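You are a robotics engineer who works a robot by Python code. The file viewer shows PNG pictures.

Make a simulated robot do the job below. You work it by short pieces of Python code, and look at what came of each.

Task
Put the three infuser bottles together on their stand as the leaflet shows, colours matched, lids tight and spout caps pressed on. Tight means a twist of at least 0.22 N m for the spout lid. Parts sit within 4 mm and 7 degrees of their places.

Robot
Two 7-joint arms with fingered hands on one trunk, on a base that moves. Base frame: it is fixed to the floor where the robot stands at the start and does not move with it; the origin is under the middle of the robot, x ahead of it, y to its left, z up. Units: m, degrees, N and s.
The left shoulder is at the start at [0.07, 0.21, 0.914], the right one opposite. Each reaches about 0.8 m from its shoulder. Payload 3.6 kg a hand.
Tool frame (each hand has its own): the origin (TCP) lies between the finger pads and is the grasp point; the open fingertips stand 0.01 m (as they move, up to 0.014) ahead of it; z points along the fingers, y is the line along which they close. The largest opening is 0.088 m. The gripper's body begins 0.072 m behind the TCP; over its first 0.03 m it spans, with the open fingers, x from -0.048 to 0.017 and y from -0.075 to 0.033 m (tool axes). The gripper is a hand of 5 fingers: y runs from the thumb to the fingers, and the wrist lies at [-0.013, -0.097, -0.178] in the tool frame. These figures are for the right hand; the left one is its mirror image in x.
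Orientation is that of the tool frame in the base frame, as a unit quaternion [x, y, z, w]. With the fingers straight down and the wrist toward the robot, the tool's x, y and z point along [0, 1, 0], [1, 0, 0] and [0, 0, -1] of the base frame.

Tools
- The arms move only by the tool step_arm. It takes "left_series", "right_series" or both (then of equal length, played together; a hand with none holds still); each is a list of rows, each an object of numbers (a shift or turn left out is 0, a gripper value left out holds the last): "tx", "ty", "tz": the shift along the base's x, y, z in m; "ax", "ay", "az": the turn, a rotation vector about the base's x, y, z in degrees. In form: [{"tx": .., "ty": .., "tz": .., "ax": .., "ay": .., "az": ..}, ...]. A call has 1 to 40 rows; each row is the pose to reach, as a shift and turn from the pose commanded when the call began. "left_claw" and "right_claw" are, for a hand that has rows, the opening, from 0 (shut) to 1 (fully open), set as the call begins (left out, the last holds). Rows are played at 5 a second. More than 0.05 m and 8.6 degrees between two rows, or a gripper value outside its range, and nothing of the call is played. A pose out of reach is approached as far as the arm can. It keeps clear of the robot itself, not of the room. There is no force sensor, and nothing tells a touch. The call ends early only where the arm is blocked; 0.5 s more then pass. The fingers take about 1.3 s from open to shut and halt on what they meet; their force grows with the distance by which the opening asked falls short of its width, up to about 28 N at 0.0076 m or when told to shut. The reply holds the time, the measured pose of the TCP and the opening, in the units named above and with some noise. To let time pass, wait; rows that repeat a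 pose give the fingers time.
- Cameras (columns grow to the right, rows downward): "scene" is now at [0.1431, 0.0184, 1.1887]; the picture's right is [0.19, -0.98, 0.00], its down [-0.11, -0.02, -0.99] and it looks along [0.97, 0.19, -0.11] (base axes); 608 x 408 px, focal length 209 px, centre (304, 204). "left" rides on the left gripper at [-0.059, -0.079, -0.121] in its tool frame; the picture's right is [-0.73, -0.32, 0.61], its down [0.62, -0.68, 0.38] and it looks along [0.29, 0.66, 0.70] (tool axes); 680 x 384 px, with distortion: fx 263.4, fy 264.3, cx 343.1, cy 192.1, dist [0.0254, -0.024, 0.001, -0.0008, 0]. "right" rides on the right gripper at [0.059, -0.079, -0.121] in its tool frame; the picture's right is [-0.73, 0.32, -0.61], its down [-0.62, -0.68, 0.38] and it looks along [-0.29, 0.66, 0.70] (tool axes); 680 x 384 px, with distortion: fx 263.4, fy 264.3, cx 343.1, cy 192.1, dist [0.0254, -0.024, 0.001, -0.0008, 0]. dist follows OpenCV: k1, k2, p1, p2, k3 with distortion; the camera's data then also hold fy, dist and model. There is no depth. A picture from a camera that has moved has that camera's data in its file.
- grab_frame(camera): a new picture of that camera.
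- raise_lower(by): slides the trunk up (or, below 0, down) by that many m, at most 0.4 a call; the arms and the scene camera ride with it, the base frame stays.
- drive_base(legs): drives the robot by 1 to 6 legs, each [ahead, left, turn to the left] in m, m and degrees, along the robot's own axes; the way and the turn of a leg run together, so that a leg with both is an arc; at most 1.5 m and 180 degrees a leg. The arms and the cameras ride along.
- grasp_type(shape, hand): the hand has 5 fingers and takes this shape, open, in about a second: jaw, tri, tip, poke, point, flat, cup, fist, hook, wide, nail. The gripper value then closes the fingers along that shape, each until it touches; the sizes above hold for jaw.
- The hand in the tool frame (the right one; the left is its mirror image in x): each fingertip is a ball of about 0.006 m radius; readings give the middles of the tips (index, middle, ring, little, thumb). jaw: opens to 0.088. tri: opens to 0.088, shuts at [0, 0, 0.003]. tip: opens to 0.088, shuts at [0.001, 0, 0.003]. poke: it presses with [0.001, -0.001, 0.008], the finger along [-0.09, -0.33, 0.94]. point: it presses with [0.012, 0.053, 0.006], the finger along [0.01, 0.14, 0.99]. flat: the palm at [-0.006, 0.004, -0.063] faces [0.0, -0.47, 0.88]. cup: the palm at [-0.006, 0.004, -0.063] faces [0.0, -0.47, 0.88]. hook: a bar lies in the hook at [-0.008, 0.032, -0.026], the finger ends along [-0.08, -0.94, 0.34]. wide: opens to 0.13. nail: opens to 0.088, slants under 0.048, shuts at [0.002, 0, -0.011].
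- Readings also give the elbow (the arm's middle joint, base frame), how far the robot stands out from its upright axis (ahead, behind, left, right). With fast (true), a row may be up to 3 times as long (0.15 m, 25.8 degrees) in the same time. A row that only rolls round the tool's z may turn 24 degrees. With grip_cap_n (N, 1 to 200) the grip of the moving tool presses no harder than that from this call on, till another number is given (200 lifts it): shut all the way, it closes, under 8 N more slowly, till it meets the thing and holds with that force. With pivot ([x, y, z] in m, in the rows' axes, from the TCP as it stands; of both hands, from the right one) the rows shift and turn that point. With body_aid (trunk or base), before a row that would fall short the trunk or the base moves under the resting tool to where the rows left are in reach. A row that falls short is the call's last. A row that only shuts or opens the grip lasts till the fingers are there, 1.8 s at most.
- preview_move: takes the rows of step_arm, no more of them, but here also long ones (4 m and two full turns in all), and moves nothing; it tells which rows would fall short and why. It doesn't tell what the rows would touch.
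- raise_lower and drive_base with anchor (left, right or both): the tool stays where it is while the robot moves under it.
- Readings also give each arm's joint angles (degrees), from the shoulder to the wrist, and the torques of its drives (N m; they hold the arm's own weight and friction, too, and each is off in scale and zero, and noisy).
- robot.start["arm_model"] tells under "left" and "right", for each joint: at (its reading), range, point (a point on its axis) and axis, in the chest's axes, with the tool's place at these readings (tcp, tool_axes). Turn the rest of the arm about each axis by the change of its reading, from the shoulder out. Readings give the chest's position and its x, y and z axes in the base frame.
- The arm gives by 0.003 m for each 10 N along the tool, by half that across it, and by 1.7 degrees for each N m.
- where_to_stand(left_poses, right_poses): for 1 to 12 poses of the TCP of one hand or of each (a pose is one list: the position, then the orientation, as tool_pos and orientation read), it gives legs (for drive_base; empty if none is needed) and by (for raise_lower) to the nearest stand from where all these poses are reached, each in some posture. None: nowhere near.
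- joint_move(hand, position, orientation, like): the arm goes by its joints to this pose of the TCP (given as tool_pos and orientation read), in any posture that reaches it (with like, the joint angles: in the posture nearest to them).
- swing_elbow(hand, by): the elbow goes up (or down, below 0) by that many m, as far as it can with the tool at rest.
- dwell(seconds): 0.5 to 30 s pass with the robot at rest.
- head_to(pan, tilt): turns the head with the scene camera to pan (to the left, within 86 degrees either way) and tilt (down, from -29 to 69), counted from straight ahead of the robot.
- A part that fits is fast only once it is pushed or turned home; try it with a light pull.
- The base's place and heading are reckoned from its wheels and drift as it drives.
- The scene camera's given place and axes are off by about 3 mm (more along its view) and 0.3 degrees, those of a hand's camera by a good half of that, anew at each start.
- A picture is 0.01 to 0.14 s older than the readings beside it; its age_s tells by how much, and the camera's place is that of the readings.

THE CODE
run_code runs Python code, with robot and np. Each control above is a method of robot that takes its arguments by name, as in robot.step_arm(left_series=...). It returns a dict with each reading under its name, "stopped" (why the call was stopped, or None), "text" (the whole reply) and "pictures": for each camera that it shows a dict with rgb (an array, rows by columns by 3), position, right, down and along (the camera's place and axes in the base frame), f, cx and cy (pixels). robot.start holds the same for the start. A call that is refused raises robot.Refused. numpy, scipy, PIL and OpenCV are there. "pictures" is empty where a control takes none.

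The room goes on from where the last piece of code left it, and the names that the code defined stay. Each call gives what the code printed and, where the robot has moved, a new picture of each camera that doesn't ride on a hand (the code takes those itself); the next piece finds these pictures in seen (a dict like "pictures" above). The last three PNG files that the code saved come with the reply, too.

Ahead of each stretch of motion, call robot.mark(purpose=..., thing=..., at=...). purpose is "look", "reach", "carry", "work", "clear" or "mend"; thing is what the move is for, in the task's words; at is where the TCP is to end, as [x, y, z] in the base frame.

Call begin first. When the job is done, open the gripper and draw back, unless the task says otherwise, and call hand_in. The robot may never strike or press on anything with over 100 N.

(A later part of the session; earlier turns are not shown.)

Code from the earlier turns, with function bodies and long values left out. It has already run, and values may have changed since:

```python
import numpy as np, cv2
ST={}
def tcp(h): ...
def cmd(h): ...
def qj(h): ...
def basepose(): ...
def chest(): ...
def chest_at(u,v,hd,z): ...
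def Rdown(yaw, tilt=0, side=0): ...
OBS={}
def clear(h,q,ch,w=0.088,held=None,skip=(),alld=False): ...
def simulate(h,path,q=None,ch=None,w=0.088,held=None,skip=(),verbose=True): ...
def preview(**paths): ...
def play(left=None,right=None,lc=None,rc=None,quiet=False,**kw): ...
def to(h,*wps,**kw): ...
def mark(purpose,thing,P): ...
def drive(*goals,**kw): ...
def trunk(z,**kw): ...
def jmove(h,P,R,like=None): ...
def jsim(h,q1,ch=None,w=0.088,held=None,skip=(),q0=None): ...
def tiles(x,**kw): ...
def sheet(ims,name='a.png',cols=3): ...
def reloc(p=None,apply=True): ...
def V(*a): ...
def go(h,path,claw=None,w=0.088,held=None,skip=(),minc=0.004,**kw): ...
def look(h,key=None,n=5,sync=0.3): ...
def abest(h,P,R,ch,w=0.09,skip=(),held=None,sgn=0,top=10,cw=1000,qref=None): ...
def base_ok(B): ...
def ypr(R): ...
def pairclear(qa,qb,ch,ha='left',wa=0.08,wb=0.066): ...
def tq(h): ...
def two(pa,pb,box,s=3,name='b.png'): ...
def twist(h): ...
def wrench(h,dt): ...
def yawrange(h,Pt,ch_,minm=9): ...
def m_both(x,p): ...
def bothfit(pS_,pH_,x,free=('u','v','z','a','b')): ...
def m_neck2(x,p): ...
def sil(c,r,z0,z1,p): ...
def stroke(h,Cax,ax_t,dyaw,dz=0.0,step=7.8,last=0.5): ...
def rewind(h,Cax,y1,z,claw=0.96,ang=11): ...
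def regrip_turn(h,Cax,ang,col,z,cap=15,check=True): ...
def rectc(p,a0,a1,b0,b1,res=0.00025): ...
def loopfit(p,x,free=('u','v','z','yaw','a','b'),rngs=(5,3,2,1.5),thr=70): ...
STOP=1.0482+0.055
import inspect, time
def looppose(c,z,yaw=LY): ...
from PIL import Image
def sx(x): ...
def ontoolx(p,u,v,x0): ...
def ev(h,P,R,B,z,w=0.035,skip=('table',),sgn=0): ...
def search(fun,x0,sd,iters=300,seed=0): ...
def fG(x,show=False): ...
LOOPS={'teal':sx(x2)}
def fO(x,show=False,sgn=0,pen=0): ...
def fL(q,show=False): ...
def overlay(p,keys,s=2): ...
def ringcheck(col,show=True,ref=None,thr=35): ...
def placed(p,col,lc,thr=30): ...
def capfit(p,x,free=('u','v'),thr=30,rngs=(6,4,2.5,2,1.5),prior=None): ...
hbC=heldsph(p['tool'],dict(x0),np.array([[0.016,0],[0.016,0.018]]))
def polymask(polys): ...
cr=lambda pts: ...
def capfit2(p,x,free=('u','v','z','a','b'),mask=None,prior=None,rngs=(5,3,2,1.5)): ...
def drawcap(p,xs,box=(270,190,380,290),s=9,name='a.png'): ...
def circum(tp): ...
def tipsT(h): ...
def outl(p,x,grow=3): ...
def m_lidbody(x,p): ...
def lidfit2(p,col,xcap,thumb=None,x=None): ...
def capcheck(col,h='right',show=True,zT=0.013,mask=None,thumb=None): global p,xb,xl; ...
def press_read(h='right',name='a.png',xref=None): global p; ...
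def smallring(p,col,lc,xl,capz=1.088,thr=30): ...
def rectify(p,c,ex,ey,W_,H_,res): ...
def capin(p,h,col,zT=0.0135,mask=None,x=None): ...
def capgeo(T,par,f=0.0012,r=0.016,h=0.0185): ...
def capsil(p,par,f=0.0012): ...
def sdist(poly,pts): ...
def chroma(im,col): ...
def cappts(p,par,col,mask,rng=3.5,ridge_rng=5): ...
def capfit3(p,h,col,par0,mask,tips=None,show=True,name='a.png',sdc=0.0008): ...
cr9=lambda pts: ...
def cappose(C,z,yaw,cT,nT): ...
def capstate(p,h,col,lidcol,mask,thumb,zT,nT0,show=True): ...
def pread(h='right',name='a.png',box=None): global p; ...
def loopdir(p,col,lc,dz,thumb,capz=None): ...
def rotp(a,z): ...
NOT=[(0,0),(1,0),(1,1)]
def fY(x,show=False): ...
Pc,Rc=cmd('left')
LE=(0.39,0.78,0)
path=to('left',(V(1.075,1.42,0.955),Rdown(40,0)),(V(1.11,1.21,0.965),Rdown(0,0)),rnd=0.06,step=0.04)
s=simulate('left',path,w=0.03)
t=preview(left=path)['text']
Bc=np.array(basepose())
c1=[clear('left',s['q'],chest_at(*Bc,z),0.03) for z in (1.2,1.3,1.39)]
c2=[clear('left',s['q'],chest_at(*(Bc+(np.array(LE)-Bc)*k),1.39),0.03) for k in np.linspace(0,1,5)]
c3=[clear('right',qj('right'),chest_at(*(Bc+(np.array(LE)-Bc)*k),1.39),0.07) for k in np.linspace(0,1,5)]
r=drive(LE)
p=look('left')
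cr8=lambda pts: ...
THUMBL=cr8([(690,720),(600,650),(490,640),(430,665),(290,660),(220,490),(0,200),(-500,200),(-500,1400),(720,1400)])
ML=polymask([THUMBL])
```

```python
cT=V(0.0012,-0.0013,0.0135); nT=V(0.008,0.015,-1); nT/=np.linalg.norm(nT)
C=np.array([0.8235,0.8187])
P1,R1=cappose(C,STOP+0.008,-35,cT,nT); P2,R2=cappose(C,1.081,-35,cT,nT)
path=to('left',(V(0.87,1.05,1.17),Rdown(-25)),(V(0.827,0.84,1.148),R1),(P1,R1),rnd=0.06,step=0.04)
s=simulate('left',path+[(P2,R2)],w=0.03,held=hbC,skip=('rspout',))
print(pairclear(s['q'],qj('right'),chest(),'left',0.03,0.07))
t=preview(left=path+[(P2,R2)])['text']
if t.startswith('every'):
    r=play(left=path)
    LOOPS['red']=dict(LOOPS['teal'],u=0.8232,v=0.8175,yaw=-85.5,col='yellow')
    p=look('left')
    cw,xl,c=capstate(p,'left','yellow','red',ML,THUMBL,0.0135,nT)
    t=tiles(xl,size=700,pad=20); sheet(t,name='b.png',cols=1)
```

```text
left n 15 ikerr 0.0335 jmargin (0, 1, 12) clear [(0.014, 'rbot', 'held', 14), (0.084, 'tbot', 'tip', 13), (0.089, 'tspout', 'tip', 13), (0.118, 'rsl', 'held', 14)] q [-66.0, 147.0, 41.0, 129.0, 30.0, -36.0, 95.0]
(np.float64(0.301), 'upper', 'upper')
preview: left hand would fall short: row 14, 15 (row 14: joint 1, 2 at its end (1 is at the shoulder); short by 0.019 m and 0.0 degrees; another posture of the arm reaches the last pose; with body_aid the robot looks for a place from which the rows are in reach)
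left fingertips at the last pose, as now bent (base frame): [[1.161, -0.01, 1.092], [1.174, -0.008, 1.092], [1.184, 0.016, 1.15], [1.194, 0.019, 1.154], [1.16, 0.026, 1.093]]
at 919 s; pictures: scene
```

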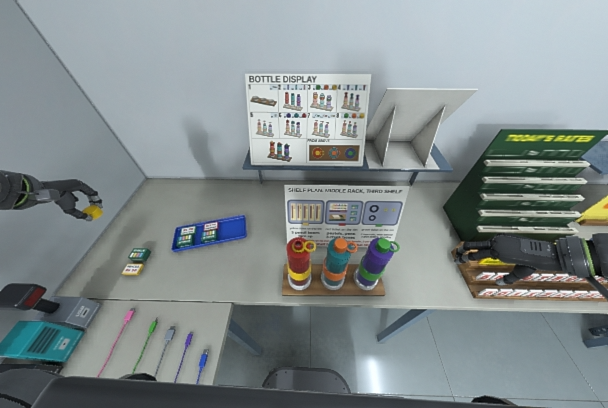

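```python
for via in [(0.95,1.12,1.17),(1.0,1.10,1.17),(0.97,1.1,1.10),(1.02,1.15,1.12)]:
    pa=to('left',(V(*via),Rdown(-15)),(V(0.87,0.88,1.15),R1),(V(0.827,0.83,1.145),R1),(P1,R1),rnd=0.08,step=0.04)
    s=simulate('left',pa+[(P2,R2)],w=0.03,held=hbC,skip=('rspout',))
    print(preview(left=pa+[(P2,R2)])['text'][:20])
Pj=V(0.828,0.835,1.16)
r_=abest('left',Pj,R1,chest(),w=0.03,sgn=-1); print(r_)
jsim('left',np.array(r_[3],float),w=0.03)
```

```text
left n 17 ikerr 0.0335 jmargin (0, 1, 14) clear [(0.014, 'rbot', 'held', 16), (0.084, 'tbot', 'tip', 15), (0.089, 'tspout', 'tip', 15), (0.118, 'rsl', 'held', 16)] q [-66.0, 147.0, 41.0, 129.0, 30.0, -36.0, 95.0]
preview: left hand would fall short: row 15, 16, 17 (row 15: joint 1, 2 at its end (1 is at the shoulder); short by 0.004 m and 0.0 degrees; another posture of the arm reaches the last pose; with body_aid the robot looks for a place from which the rows are in reach)
left fingertips at the last pose, as now bent (base frame): [[1.161, -0.01, 1.092], [1.174, -0.008, 1.092], [1.184, 0.016, 1.15], [1.194, 0.019, 1.154], [1.16, 0.026, 1.093]]
left hand would fall
left n 18 ikerr 0.0335 jmargin (0, 1, 15) clear [(0.014, 'rbot', 'held', 17), (0.084, 'tbot', 'tip', 16), (0.089, 'tspout', 'tip', 16), (0.118, 'rsl', 'held', 17)] q [-66.0, 147.0, 41.0, 129.0, 30.0, -36.0, 95.0]
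preview: left hand would fall short: row 16, 17, 18 (row 16: joint 1, 2 at its end (1 is at the shoulder); short by 0.004 m and 0.0 degrees; another posture of the arm reaches the last pose; with body_aid the robot looks for a place from which the rows are in reach)
left fingertips at the last pose, as now bent (base frame): [[1.161, -0.01, 1.092], [1.174, -0.008, 1.092], [1.184, 0.016, 1.15], [1.194, 0.019, 1.154], [1.16, 0.026, 1.093]]
left hand would fall
left n 18 ikerr 0.0335 jmargin (0, 1, 15) clear [(0.014, 'rbot', 'held', 17), (0.084, 'tbot', 'tip', 16), (0.089, 'tspout', 'tip', 16), (0.118, 'rsl', 'held', 17)] q [-66.0, 147.0, 41.0, 129.0, 30.0, -36.0, 95.0]
preview: left hand would fall short: row 16, 17, 18 (row 16: joint 1, 2 at its end (1 is at the shoulder); short by 0.004 m and 0.0 degrees; another posture of the arm reaches the last pose; with body_aid the robot looks for a place from which the rows are in reach)
left fingertips at the last pose, as now bent (base frame): [[1.161, -0.01, 1.092], [1.174, -0.008, 1.092], [1.184, 0.016, 1.15], [1.194, 0.019, 1.154], [1.16, 0.026, 1.093]]
left hand would fall
left n 19 ikerr 0.0663 jmargin (0, 1, 6) clear [(0.004, 'rbot', 'held', 18), (0.086, 'tbot', 'tip', 18), (0.098, 'tspout', 'fing', 18), (0.108, 'rsl', 'held', 18)] q [-66.0, 147.0, 30.0, 127.0, 164.0, 31.0, -49.0]
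preview: every row is in reach
left fingertips at the last pose, as now bent (base frame): [[1.161, -0.01, 1.092], [1.174, -0.008, 1.092], [1.184, 0.016, 1.15], [1.194, 0.019, 1.154], [1.16, 0.026, 1.093]]
every row is in reac
(np.float64(23.8), 24, (0.049, 'rspout', 'tip'), [101, 42, -113, 130, 50, -54, 69])
jsim dev 0.077 zmin 1.153 [(0.043, 'rspout', 'tip', np.float64(1.0)), (0.062, 'rbot', 'tip', np.float64(1.0)), (0.095, 'tspout', 'tip', np.float64(0.92)), (0.098, 'tbot', 'tip', np.float64(0.96))]
at 919 s; pictures: scene
```

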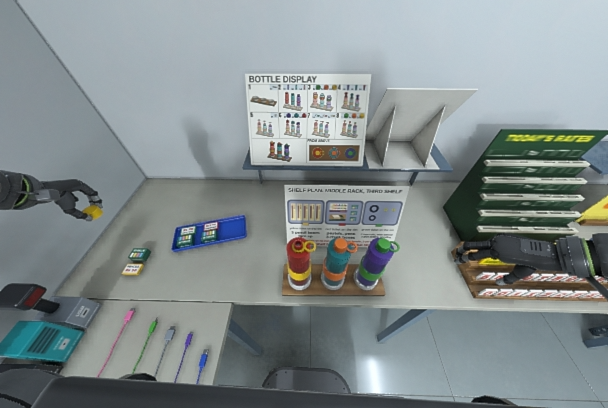

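```python
Pj=V(0.832,0.875,1.17)
r_=abest('left',Pj,R1,chest(),w=0.03,sgn=-1); print(r_)
jsim('left',np.array(r_[3],float),w=0.03)
r=jmove('left',Pj,R1,like=[float(a) for a in r_[3]])
print(np.round(1000*circum(tipsT('left'))[0],1),ST['left_width'])
path=to('left',(P1+V(0.001,0.006,0.02),R1),(P1,R1),rnd=0.015,step=0.025)
t=preview(left=path+[(P2,R2)])['text']
if t.startswith('every'):
    r=play(left=path)
    LOOPS['red']=dict(LOOPS['teal'],u=0.8232,v=0.8175,yaw=-85.5,col='yellow')
    p=look('left')
    cw,xl,c=capstate(p,'left','yellow','red',ML,THUMBL,0.0135,nT)
    t=tiles(xl,size=700,pad=20); sheet(t,name='b.png',cols=1)
```

```text
(np.float64(22.2), 22, (0.068, 'rspout', 'tip'), [108, 49, -118, 132, 54, -49, 63])
jsim dev 0.075 zmin 1.168 [(0.066, 'rspout', 'tip', np.float64(1.0)), (0.08, 'rbot', 'tip', np.float64(1.0)), (0.131, 'tspout', 'tip', np.float64(0.92)), (0.133, 'tbot', 'tip', np.float64(0.92))]
left at [0.8316 0.8734 1.1703] q [104.0, 51.0, -114.0, 132.0, 54.0, -51.0, 60.0]
[ 1.3 -1.6] 0.0212
preview: every row is in reach
left fingertips at the last pose, as now bent (base frame): [[1.162, -0.012, 1.092], [1.178, -0.011, 1.092], [1.186, 0.013, 1.15], [1.196, 0.016, 1.154], [1.162, 0.023, 1.092]]
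left at [0.822  0.8149 1.1257] err mm [-1.6 -2.1  1. ] deg [ 0.3 -0.1 -0.1] w 0.0212 q [95.0, 38.0, -112.0, 128.0, 42.0, -56.0, 73.0]
cap in tool mm [ 0.2 -2.7 10.1] normal [0.032 0.004] n 60 17 rms 0.7 circum [ 1.3 -1.6]
{'u': 0.8227, 'v': 0.8197} sd [0.0001, 0.0001] n [110] med px 0.21
cap bottom tool [ 1.7 -0.8 13.5] z 1.1119 tilt deg [0.3 1.3] lid-cap mm [-0.9  0.6] tool-cmd [-0.5  0.1  0.5]
at 925 s; pictures: scene, a.png, b.png
```

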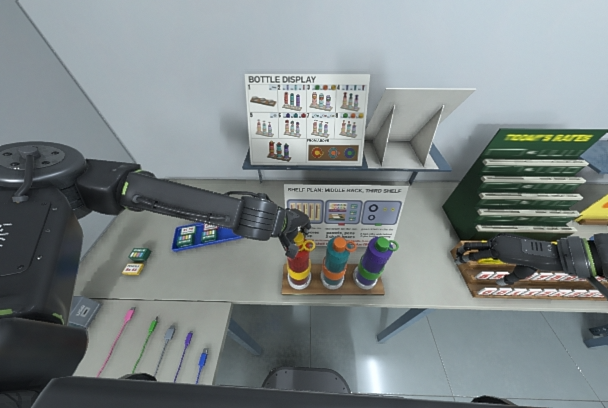

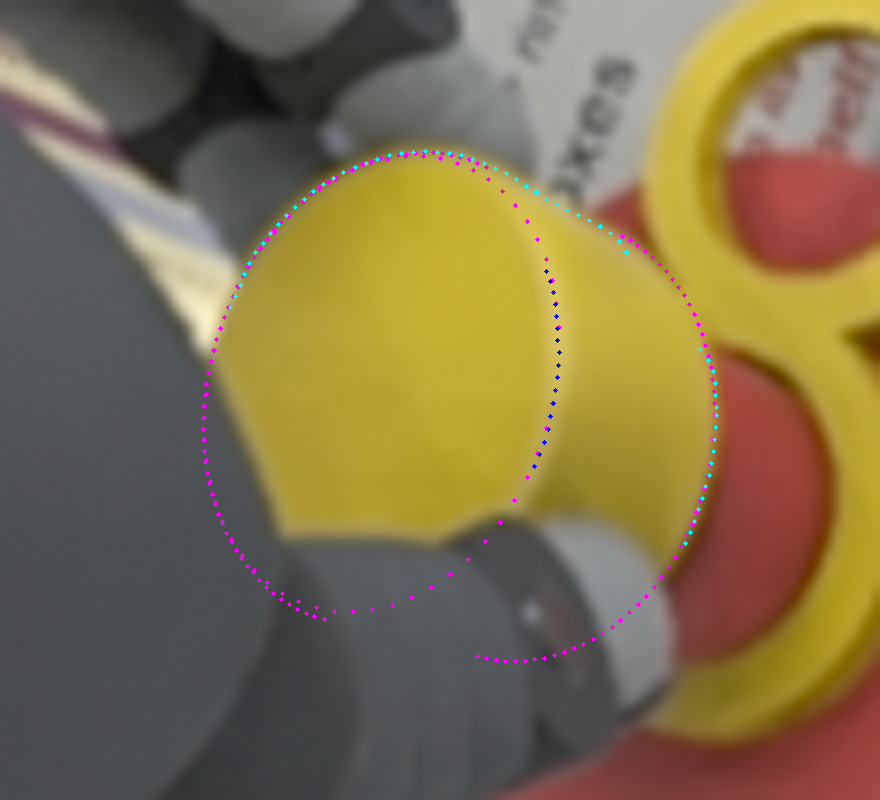

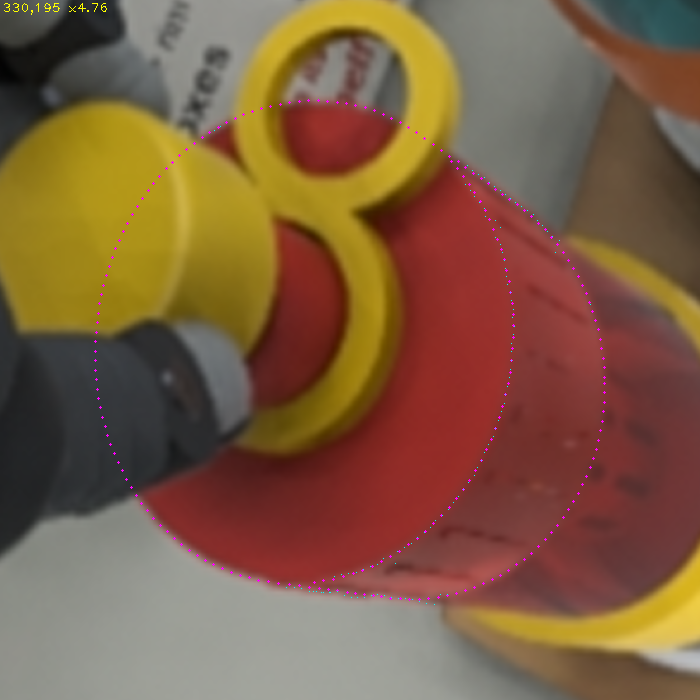

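```python
Pc,Rc=cmd('left'); Pn=Pc+V(-0.0007,0.0005,0)
r=play(left=[(Pn+V(0,0,-z),Rc) for z in (0.003,0.007)])
tq0=tq('left')
p=look('left'); ML2=ML&polymask([[(378,190),(420,190),(420,228),(378,228)]])
cw,xl,c=capstate(p,'left','yellow','red',ML2,THUMBL,0.0135,nT)
xl_,y=loopdir(p,'red','yellow',0.0,THUMBL)
```

```text
left at [0.8216 0.8168 1.1181] err mm [-1.2 -0.7  0.2] deg [ 0.1  0.  -0.1] w 0.0212 q [95.0, 38.0, -115.0, 128.0, 40.0, -55.0, 75.0]
cap in tool mm [ 0.1 -2.6 10.1] normal [ 0.043 -0.004] n 59 18 rms 0.77 circum [ 1.3 -1.6]
{'u': 0.8221, 'v': 0.8187} sd [0.0001, 0.0001] n [110] med px 0.26
cap bottom tool [ 1.6 -0.7 13.5] z 1.1054 tilt deg [0.3 2.1] lid-cap mm [ 0.  -0.3] tool-cmd [-0.9 -0.1  0.7]
{'u': 0.8221, 'v': 0.8187} sd [0.0001, 0.0001] n [110] med px 0.26
{'u': 0.8227, 'v': 0.8175, 'yaw': -85.433} sd [0.0002, 0.0001, 0.3139] n [119] med px 0.21
dz 0.0 loop off [ 0.6 -1.2] yaw err 1.7 dir from axis err 2.6
at 926 s; pictures: scene, a.png
```

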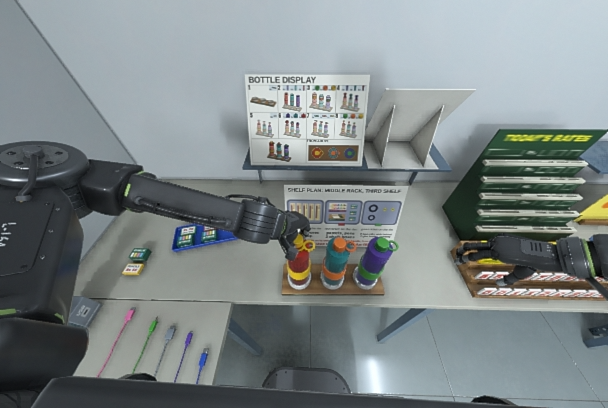

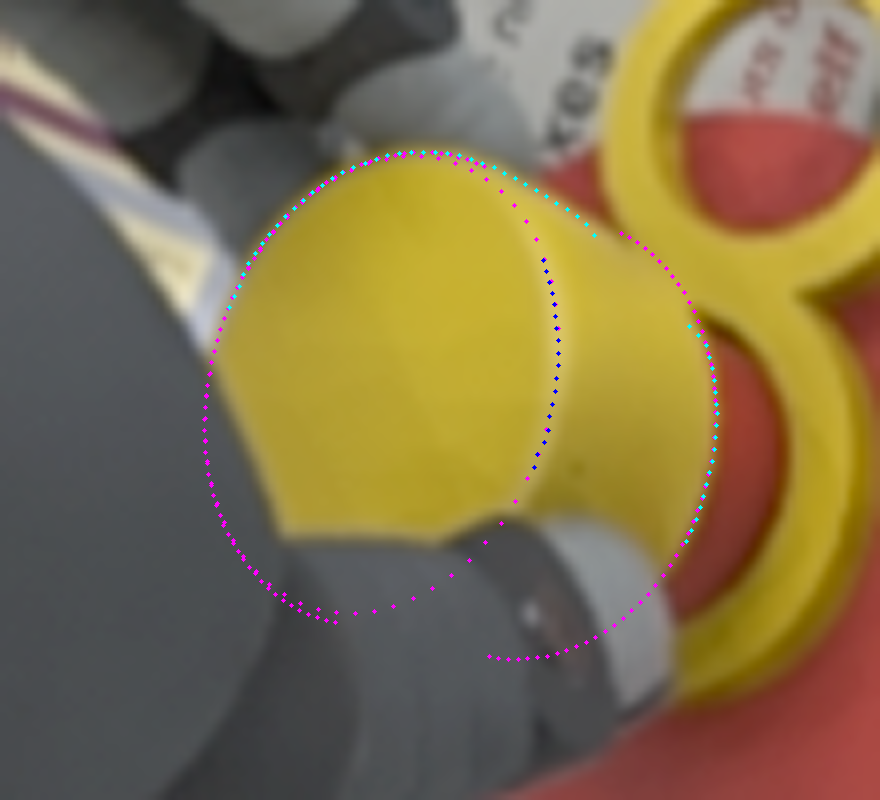

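```python
mark('work','yellow cap',V(0.822,0.817,1.10))
Pc,Rc=cmd('left')
r=play(left=[(Pc+V(0,0,-z),Rc) for z in (0.002,0.005,0.009,0.013)])
pread('left')
```

```text
left at [0.8215 0.817  1.1046] err mm [-0.8 -0.5 -0.6] deg [ 0.1 -0.  -0.1] w 0.0212 q [93.0, 38.0, -115.0, 127.0, 38.0, -54.0, 75.0]
tcp z 1.1036 tool-cmd [-1.5 -0.5 -1.1] wrench [ 0.26  0.09 -0.91 -0.14 -0.16  0.07] tips z [1.0951 1.0952 1.0954]
at 927 s; pictures: scene, a.png
```

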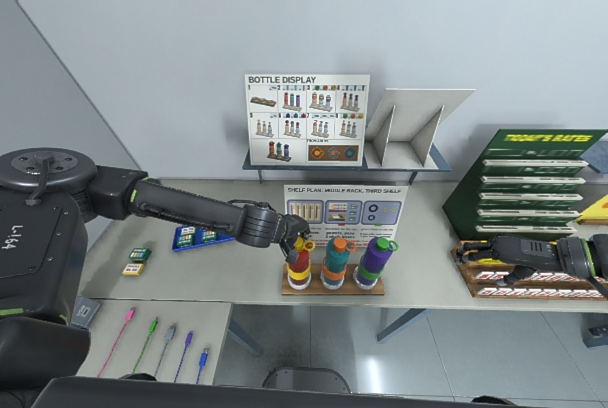

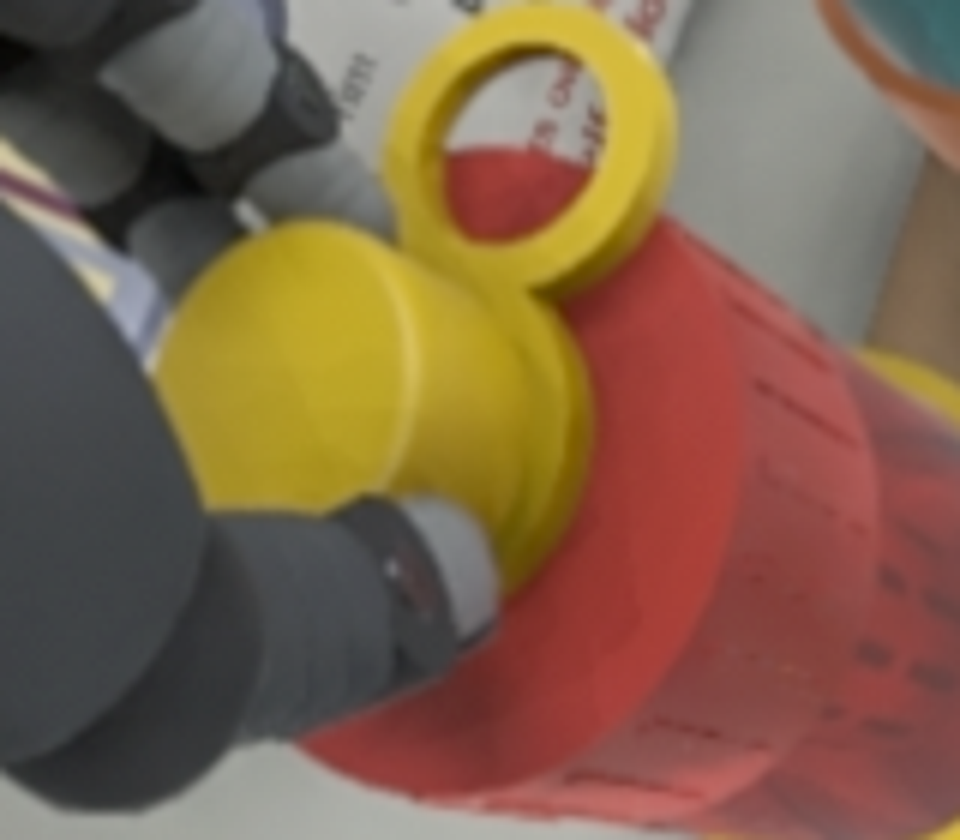

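```python
Pc,Rc=cmd('left')
r=play(left=[(Pc+V(0,0,-z),Rc) for z in (0.003,0.006,0.009,0.012)])
pread('left'); pA=p
```

```text
left at [0.8228 0.8161 1.0995] err mm [ 1.1 -1.2  6.8] deg [-0.1 -0.3  0. ] w 0.0218 q [92.0, 37.0, -115.0, 126.0, 36.0, -54.0, 75.0]
tcp z 1.0982 tool-cmd [ 0.3 -0.2  3.8] wrench [ 0.65 -0.24 13.89 -0.12  0.03  0.02] tips z [1.0898 1.0912 1.0899]
at 928 s; pictures: scene, a.png
```

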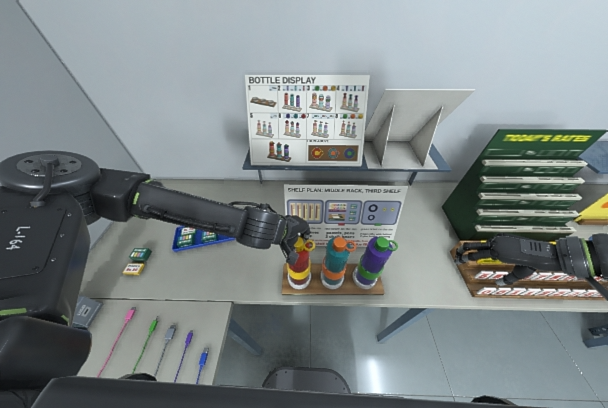

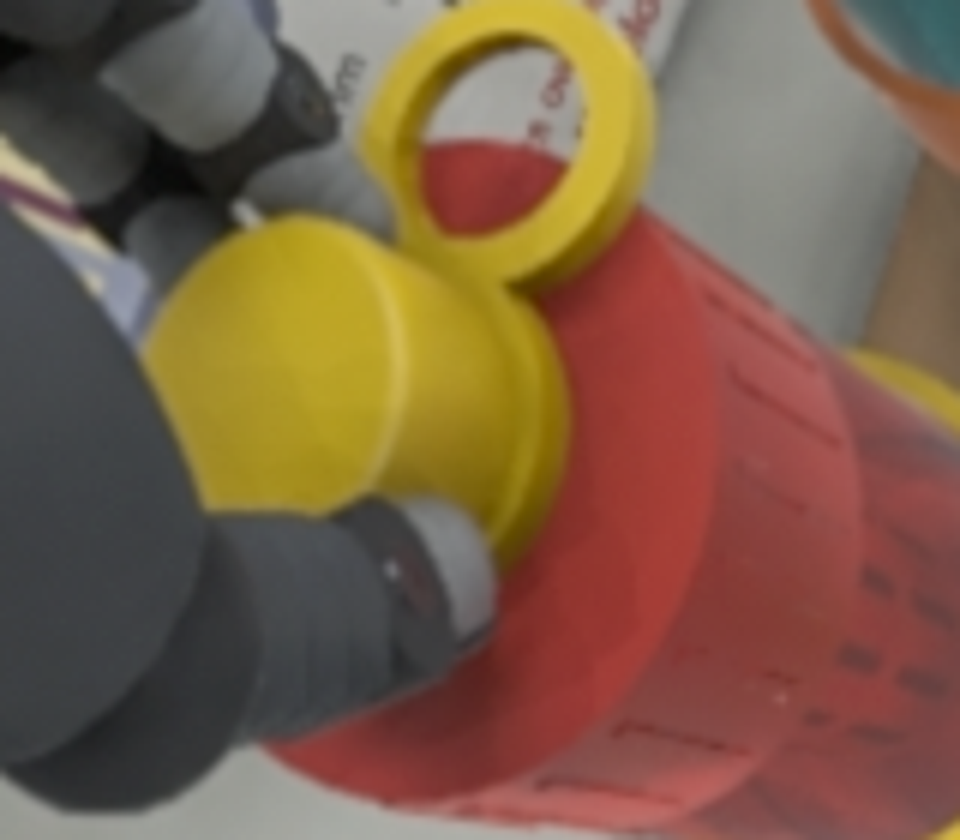

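```python
Pc,Rc=cmd('left')
r=play(left=[(Pc+V(0,0,-0.002),Rc)])
pread('left'); pA=p
r=play(left=[(V(Pc[0],Pc[1],z),Rc) for z in (1.098,1.103,1.1072)])
pread('left')
two(pA,p,(300,170,460,320),s=4,name='b.png')
xl,y=loopdir(p,'red','yellow',0.003,THUMBL)
```

```text
left at [0.8225 0.8158 1.0991] err mm [ 0.7 -1.4  6.7] deg [-0.2 -0.3  0. ] w 0.0219 q [91.0, 37.0, -115.0, 126.0, 36.0, -54.0, 75.0]
tcp z 1.0991 tool-cmd [-0.  -0.6  4.7] wrench [ 0.84 -0.42 17.1  -0.12  0.17 -0.04] tips z [1.0907 1.0921 1.0911]
left at [0.823  0.8177 1.1024] err mm [ 1.1  0.5 -4.8] deg [ 0.   0.1 -0.1] w 0.0204 q [92.0, 38.0, -115.0, 127.0, 38.0, -54.0, 75.0]
tcp z 1.1019 tool-cmd [ 1.1  0.7 -3.7] wrench [ 0.55  0.27 -1.29 -0.07  0.01 -0.04] tips z [1.0934 1.0929 1.0931]
{'u': 0.8226, 'v': 0.8203} sd [0.0001, 0.0001] n [99] med px 0.28
{'u': 0.8218, 'v': 0.8204, 'yaw': -85.7584} sd [0.0002, 0.0001, 0.3468] n [110] med px 0.23
dz 0.003 loop off [-0.8  0.1] yaw err 1.4 dir from axis err -0.1
at 930 s; pictures: scene, a.png, b.png
```

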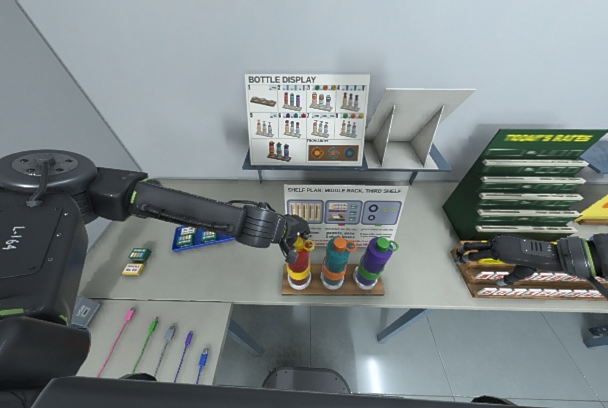

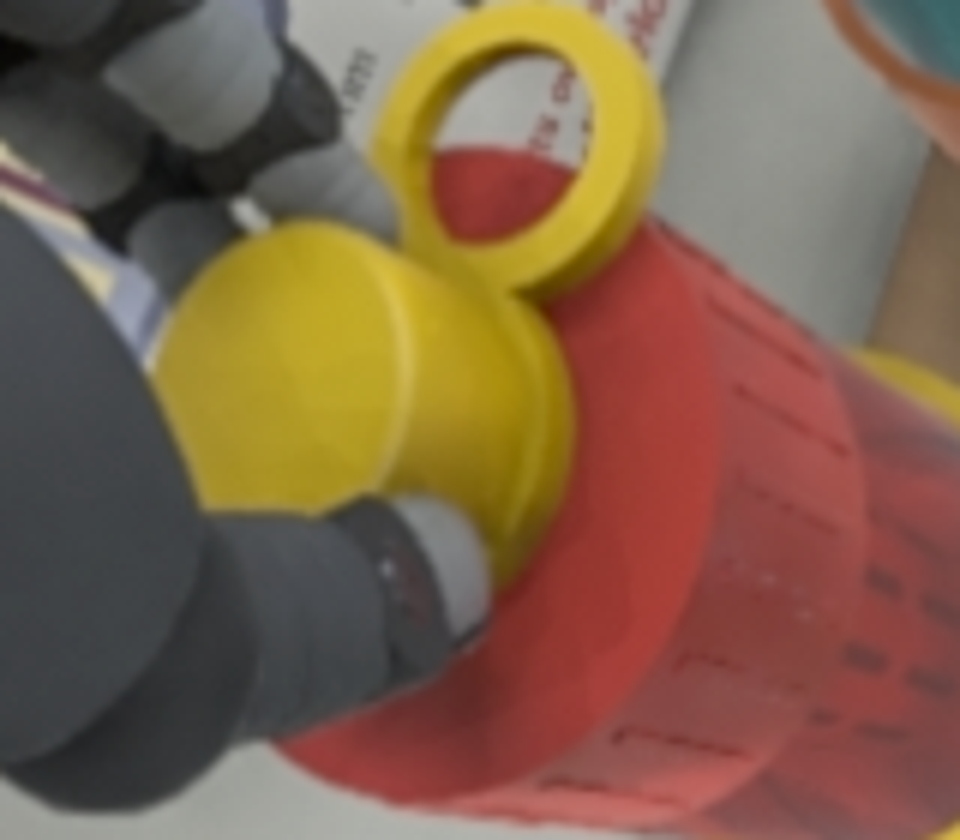

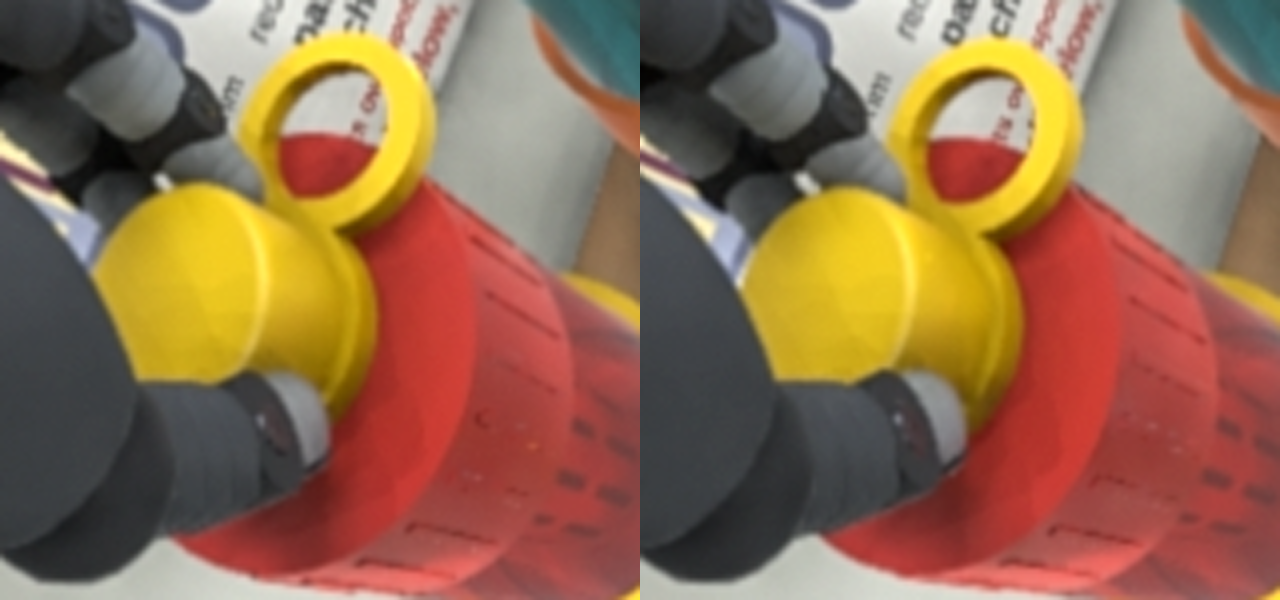

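```python
Pc,Rc=cmd('left')
r=play(left=[(Pc+V(0,0,0.003),Rc)])
pread('left')
two(pA,p,(300,170,460,320),s=4,name='b.png')
xl,y=loopdir(p,'red','yellow',0.004,THUMBL)
```

```text
left at [0.8225 0.8177 1.1068] err mm [ 0.2  0.2 -1.8] deg [-0.  0. -0.] w 0.0208 q [92.0, 38.0, -114.0, 127.0, 38.0, -55.0, 75.0]
tcp z 1.1061 tool-cmd [-0.1  0.6 -1.7] wrench [ 0.89 -0.78 -2.86 -0.1  -0.16  0.12] tips z [1.0977 1.0972 1.0978]
{'u': 0.8227, 'v': 0.8209} sd [0.0001, 0.0001] n [93] med px 0.22
{'u': 0.823, 'v': 0.8197, 'yaw': -85.1653} sd [0.0002, 0.0001, 0.3175] n [109] med px 0.17
dz 0.004 loop off [ 0.3 -1.2] yaw err 2.0 dir from axis err 2.4
at 930 s; pictures: scene, a.png, b.png
```

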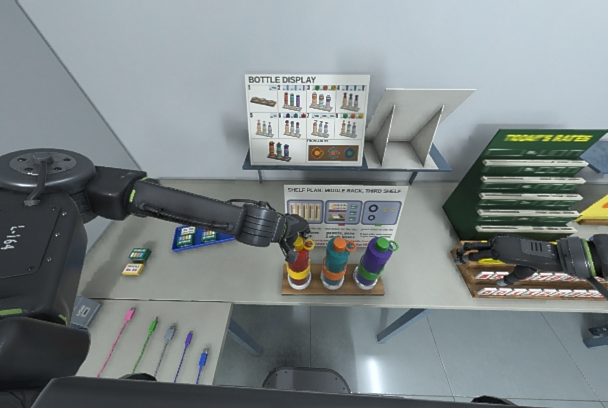

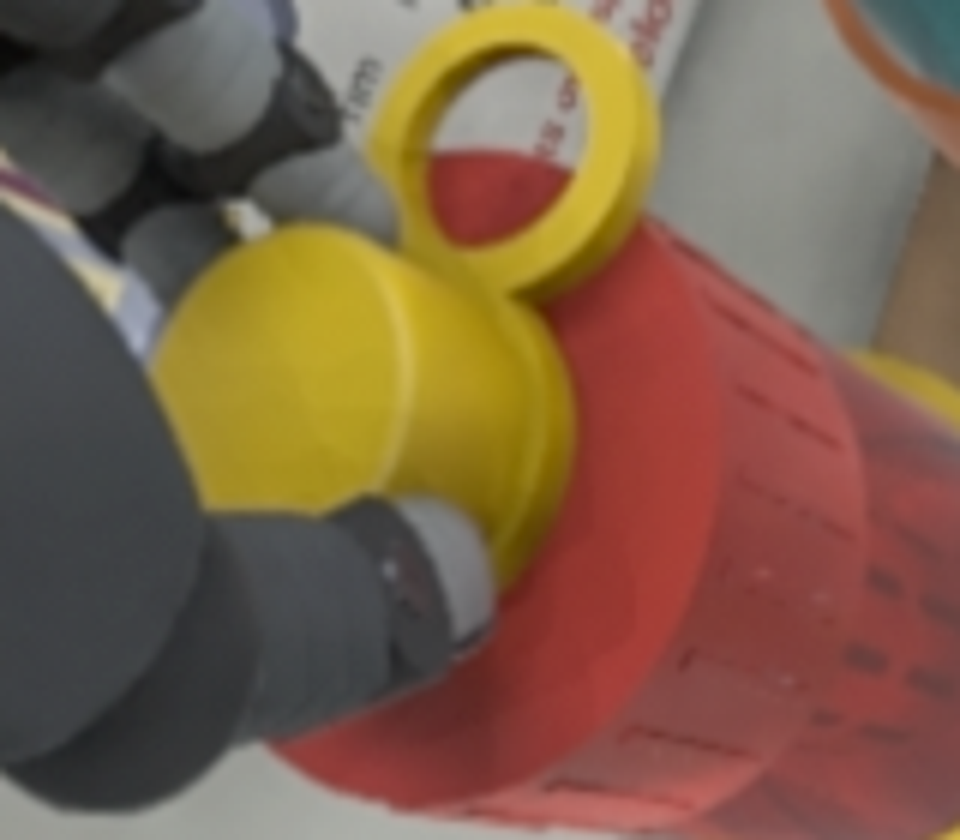

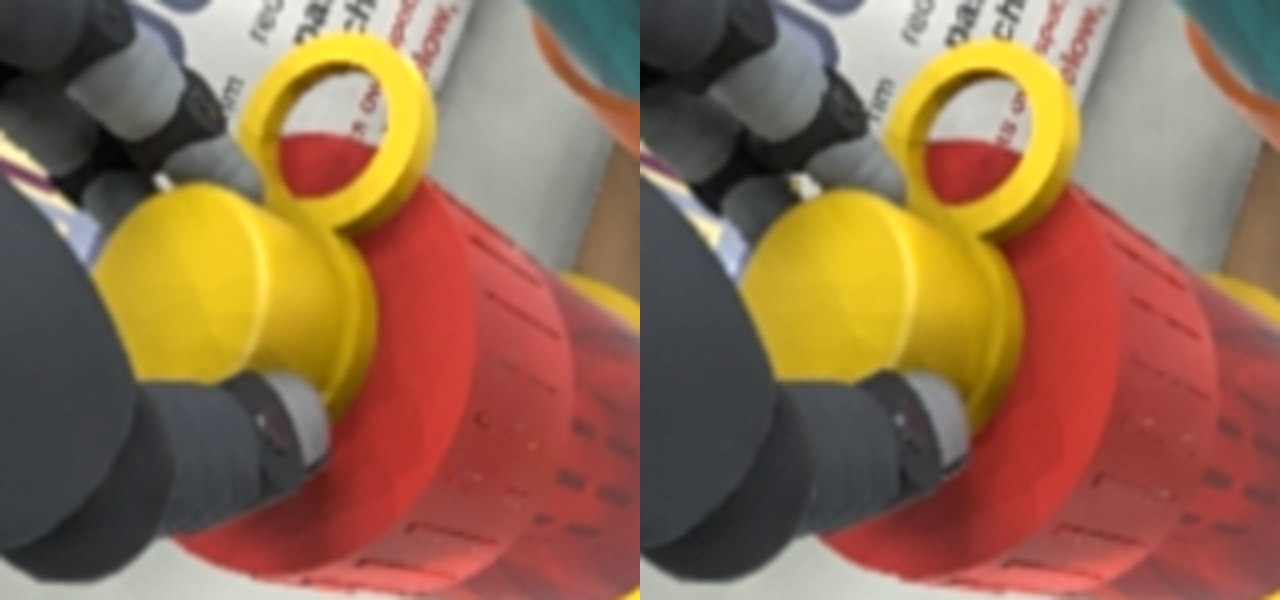

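```python
Pc,Rc=cmd('left'); ax=V(0.8225,0.819,Pc[2])
r=play(left=[rotp(-1.2,1.1075),rotp(-2.0,1.104),rotp(-2.0,1.1005)])
pread('left')
xl,y=loopdir(p,'red','yellow',0.0,THUMBL)
```

```text
left at [0.822  0.8174 1.1013] err mm [-0.2 -0.4  0.8] deg [ 0.1 -0.  -0. ] w 0.0209 q [92.0, 38.0, -115.0, 126.0, 38.0, -53.0, 72.0]
tcp z 1.1023 tool-cmd [0.1 0.4 1.3] wrench [-0.13 -0.55  1.72 -0.03 -0.16  0.1 ] tips z [1.0938 1.0933 1.0937]
{'u': 0.8231, 'v': 0.8209} sd [0.0001, 0.0001] n [101] med px 0.21
{'u': 0.8237, 'v': 0.8194, 'yaw': -86.8741} sd [0.0002, 0.0001, 0.3408] n [108] med px 0.17
dz 0.0 loop off [ 0.7 -1.5] yaw err 0.3 dir from axis err 1.3
at 931 s; pictures: scene, a.png
```

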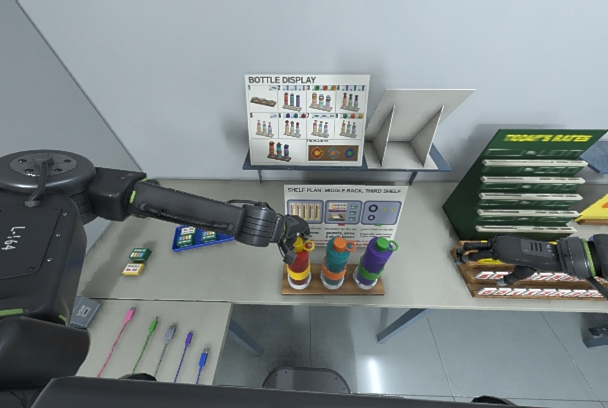

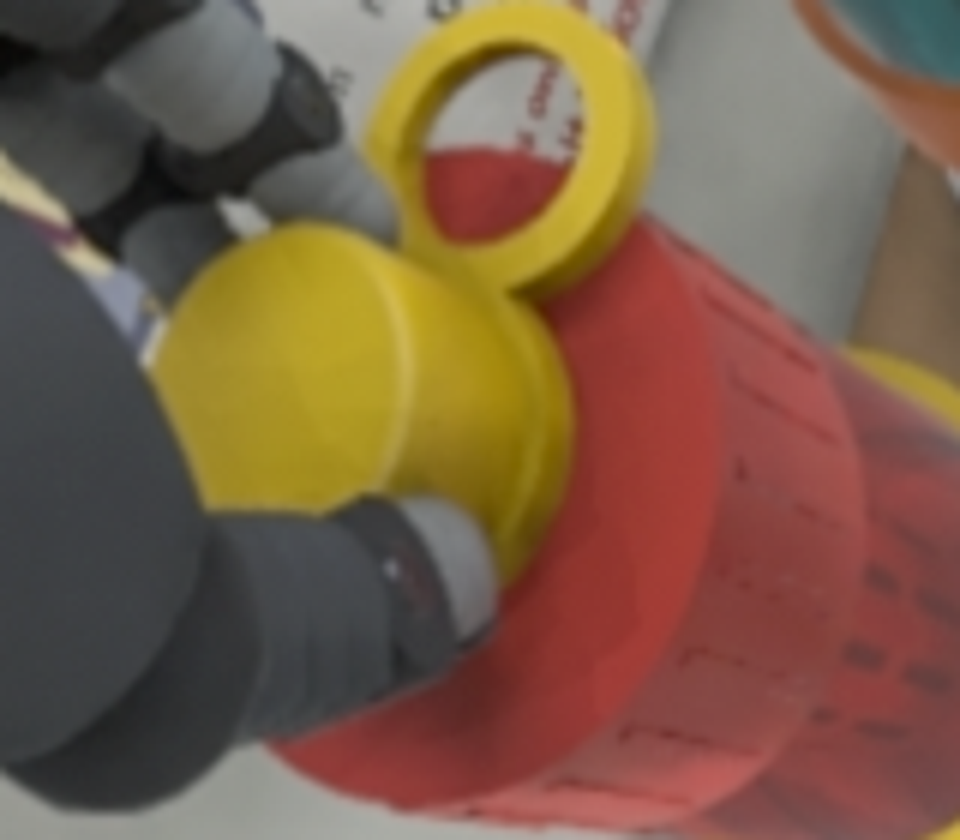

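```python
Pc,Rc=cmd('left'); Pd=Pc+V(0,0,0.001)
path=to('left',(Pd+V(0,0,0.035),Rc),(Pd+V(0.0,0.03,0.065),Rc),rnd=0.012,step=0.025)
mark('clear','yellow cap',path[-1][0])
r=play(left=[(Pd,Rc)],lc=0.6)
r=go('left',path,w=0.053,skip=('rspout','rbot'))
OBS['rspout']=('c',np.array([0.8228,0.8187]),0.018,1.08,1.107)
p=look('left')
Image.fromarray(np.clip(255*(p['rgb']/255.)**0.8,0,255).astype(np.uint8)).resize((1360,768),Image.BICUBIC).save('a.png')
for col,lc in (('red','yellow'),('teal','orange'),('purple','green')):
    try: xl,y=loopdir(p,col,lc,0.0,NOT)
    except Exception as e: print(col,repr(e))
pr=look('right')
Image.fromarray(np.clip(255*(pr['rgb']/255.)**0.8,0,255).astype(np.uint8)).resize((1360,768),Image.BICUBIC).save('b.png')
```

```text
left at [0.8233 0.8183 1.1003] err mm [ 1.   0.3 -1.7] deg [-0.  0. -0.] w 0.052 q [92.0, 38.0, -115.0, 126.0, 38.0, -52.0, 72.0]
left n 5 ikerr 0.0000 jmargin (23, 4, 4) clear [(0.058, 'tbot', 'tip', 0), (0.067, 'tspout', 'fing', 0), (0.123, 'rsl', 'tip', 0), (0.131, 'CHEST', 'upper', 0)] q [103.0, 46.0, -114.0, 131.0, 52.0, -51.0, 64.0]
left at [0.8231 0.8482 1.1656] err mm [ 0.9  0.3 -1.4] deg [-0.  0. -0.] w 0.0522 q [103.0, 46.0, -114.0, 132.0, 52.0, -52.0, 64.0]
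{'u': 0.8197, 'v': 0.8189} sd [0.0001, 0.0001] n [135] med px 0.31
{'u': 0.8197, 'v': 0.8185, 'yaw': -86.9134} sd [0.0006, 0.0001, 1.029] n [97] med px 0.15
dz 0.0 loop off [ 0.  -0.4] yaw err 0.2 dir from axis err 0.3
{'u': 0.8248, 'v': 0.7043} sd [0.0001, 0.0001] n [133] med px 0.21
{'u': 0.8256, 'v': 0.704, 'yaw': -87.4767} sd [0.0001, 0.0001, 0.3428] n [107] med px 0.11
dz 0.0 loop off [ 0.8 -0.3] yaw err -0.3 dir from axis err 1.0
{'u': 0.8303, 'v': 0.5884} sd [0.0001, 0.0001] n [117] med px 0.23
{'u': 0.8307, 'v': 0.5889, 'yaw': -153.7247} sd [0.0002, 0.0006, 5.1192] n [36] med px 0.09
dz 0.0 loop off [0.4 0.4] yaw err -66.6 dir from axis err -67.0
at 934 s; pictures: scene, a.png, b.png
```

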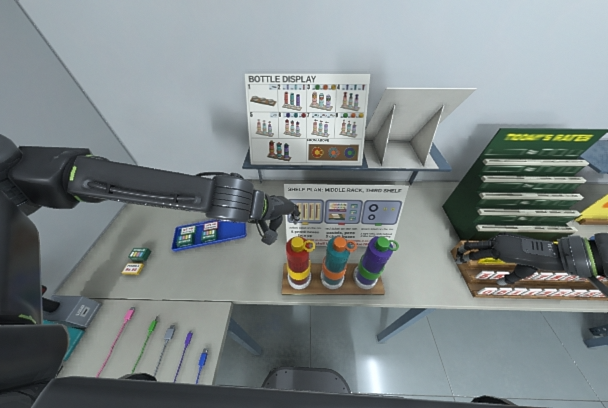

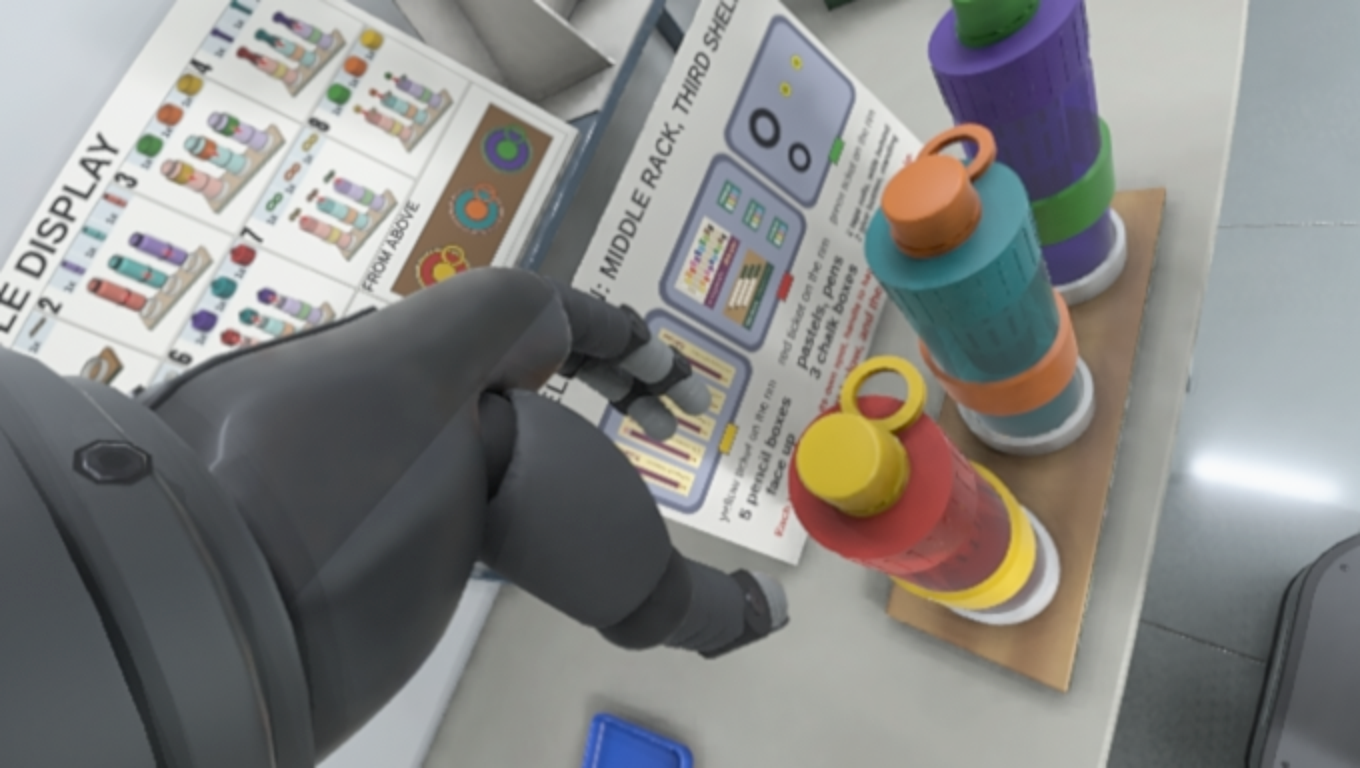

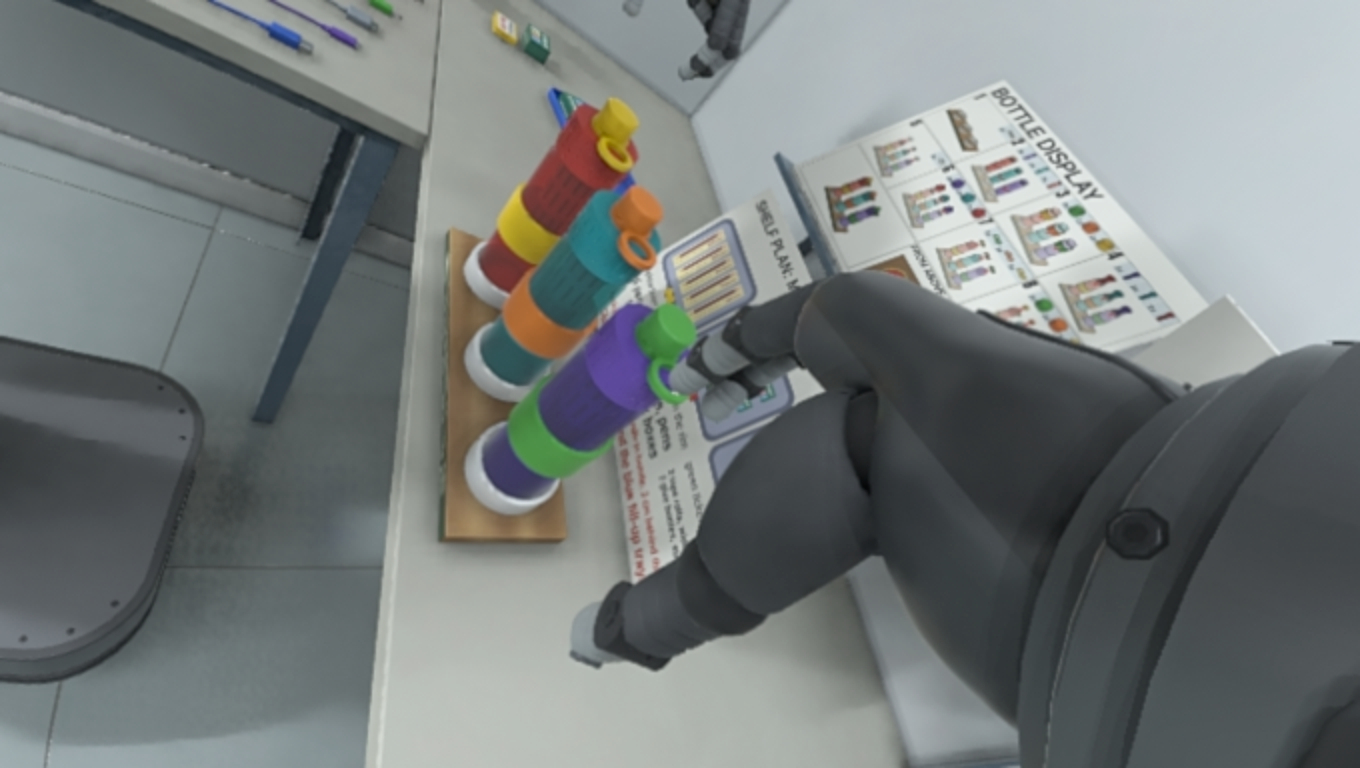

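```python
pL=p
res={}
for nm,pp in (('L',pL),('R',pr)):
    for col,lc in (('red','yellow'),('teal','orange'),('purple','green')):
        if nm=='L' and col=='purple': 
            res[nm,col]=(0.8303,0.5884); continue
        try:
            if nm=='R':
                TH=[(335,176),(352,170),(420,130),(680,130),(680,384),(345,384),(345,200),(335,196)]
            else: TH=NOT
            print(nm,col); xl,y=loopdir(pp,col,lc,0.0,TH); res[nm,col]=(xl['u'],xl['v'])
        except Exception as e: print(nm,col,repr(e))
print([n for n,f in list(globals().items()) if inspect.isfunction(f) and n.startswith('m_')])
print({k:OBS[k] for k in ('sockred','psl','tsl','rsl','stand')})
```

```text
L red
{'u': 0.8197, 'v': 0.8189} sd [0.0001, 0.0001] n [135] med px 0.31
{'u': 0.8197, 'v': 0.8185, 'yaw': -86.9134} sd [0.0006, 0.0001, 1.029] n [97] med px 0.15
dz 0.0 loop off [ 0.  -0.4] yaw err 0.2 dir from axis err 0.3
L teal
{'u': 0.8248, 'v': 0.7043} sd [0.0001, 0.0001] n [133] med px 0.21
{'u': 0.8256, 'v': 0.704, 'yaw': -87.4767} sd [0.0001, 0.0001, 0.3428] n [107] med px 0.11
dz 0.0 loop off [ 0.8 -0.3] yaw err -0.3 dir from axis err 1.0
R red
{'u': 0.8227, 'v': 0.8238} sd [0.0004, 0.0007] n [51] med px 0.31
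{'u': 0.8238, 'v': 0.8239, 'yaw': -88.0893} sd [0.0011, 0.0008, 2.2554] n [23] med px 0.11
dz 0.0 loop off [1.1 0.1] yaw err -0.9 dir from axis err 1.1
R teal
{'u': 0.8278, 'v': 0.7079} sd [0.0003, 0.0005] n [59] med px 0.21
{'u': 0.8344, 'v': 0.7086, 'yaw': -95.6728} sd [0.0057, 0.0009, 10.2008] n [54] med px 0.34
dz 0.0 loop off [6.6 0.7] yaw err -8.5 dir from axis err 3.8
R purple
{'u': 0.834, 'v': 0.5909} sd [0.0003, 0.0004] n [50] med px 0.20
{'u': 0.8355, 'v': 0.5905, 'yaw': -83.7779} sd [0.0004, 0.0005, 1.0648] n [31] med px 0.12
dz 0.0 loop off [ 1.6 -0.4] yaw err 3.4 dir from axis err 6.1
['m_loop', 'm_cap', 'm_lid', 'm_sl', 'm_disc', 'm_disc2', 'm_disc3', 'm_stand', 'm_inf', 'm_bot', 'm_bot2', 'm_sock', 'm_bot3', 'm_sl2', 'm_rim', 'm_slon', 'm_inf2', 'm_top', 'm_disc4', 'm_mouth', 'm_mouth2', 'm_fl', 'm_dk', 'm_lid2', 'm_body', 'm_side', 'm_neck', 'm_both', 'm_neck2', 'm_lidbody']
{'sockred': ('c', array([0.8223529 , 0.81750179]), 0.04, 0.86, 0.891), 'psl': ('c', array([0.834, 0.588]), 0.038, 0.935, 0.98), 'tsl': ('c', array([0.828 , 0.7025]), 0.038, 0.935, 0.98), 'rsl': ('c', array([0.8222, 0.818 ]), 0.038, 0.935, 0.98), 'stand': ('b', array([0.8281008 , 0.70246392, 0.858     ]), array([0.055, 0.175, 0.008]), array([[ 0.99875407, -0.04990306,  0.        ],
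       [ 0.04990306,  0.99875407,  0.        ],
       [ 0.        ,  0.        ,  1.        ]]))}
at 934 s; pictures: none, as the robot has not moved
```

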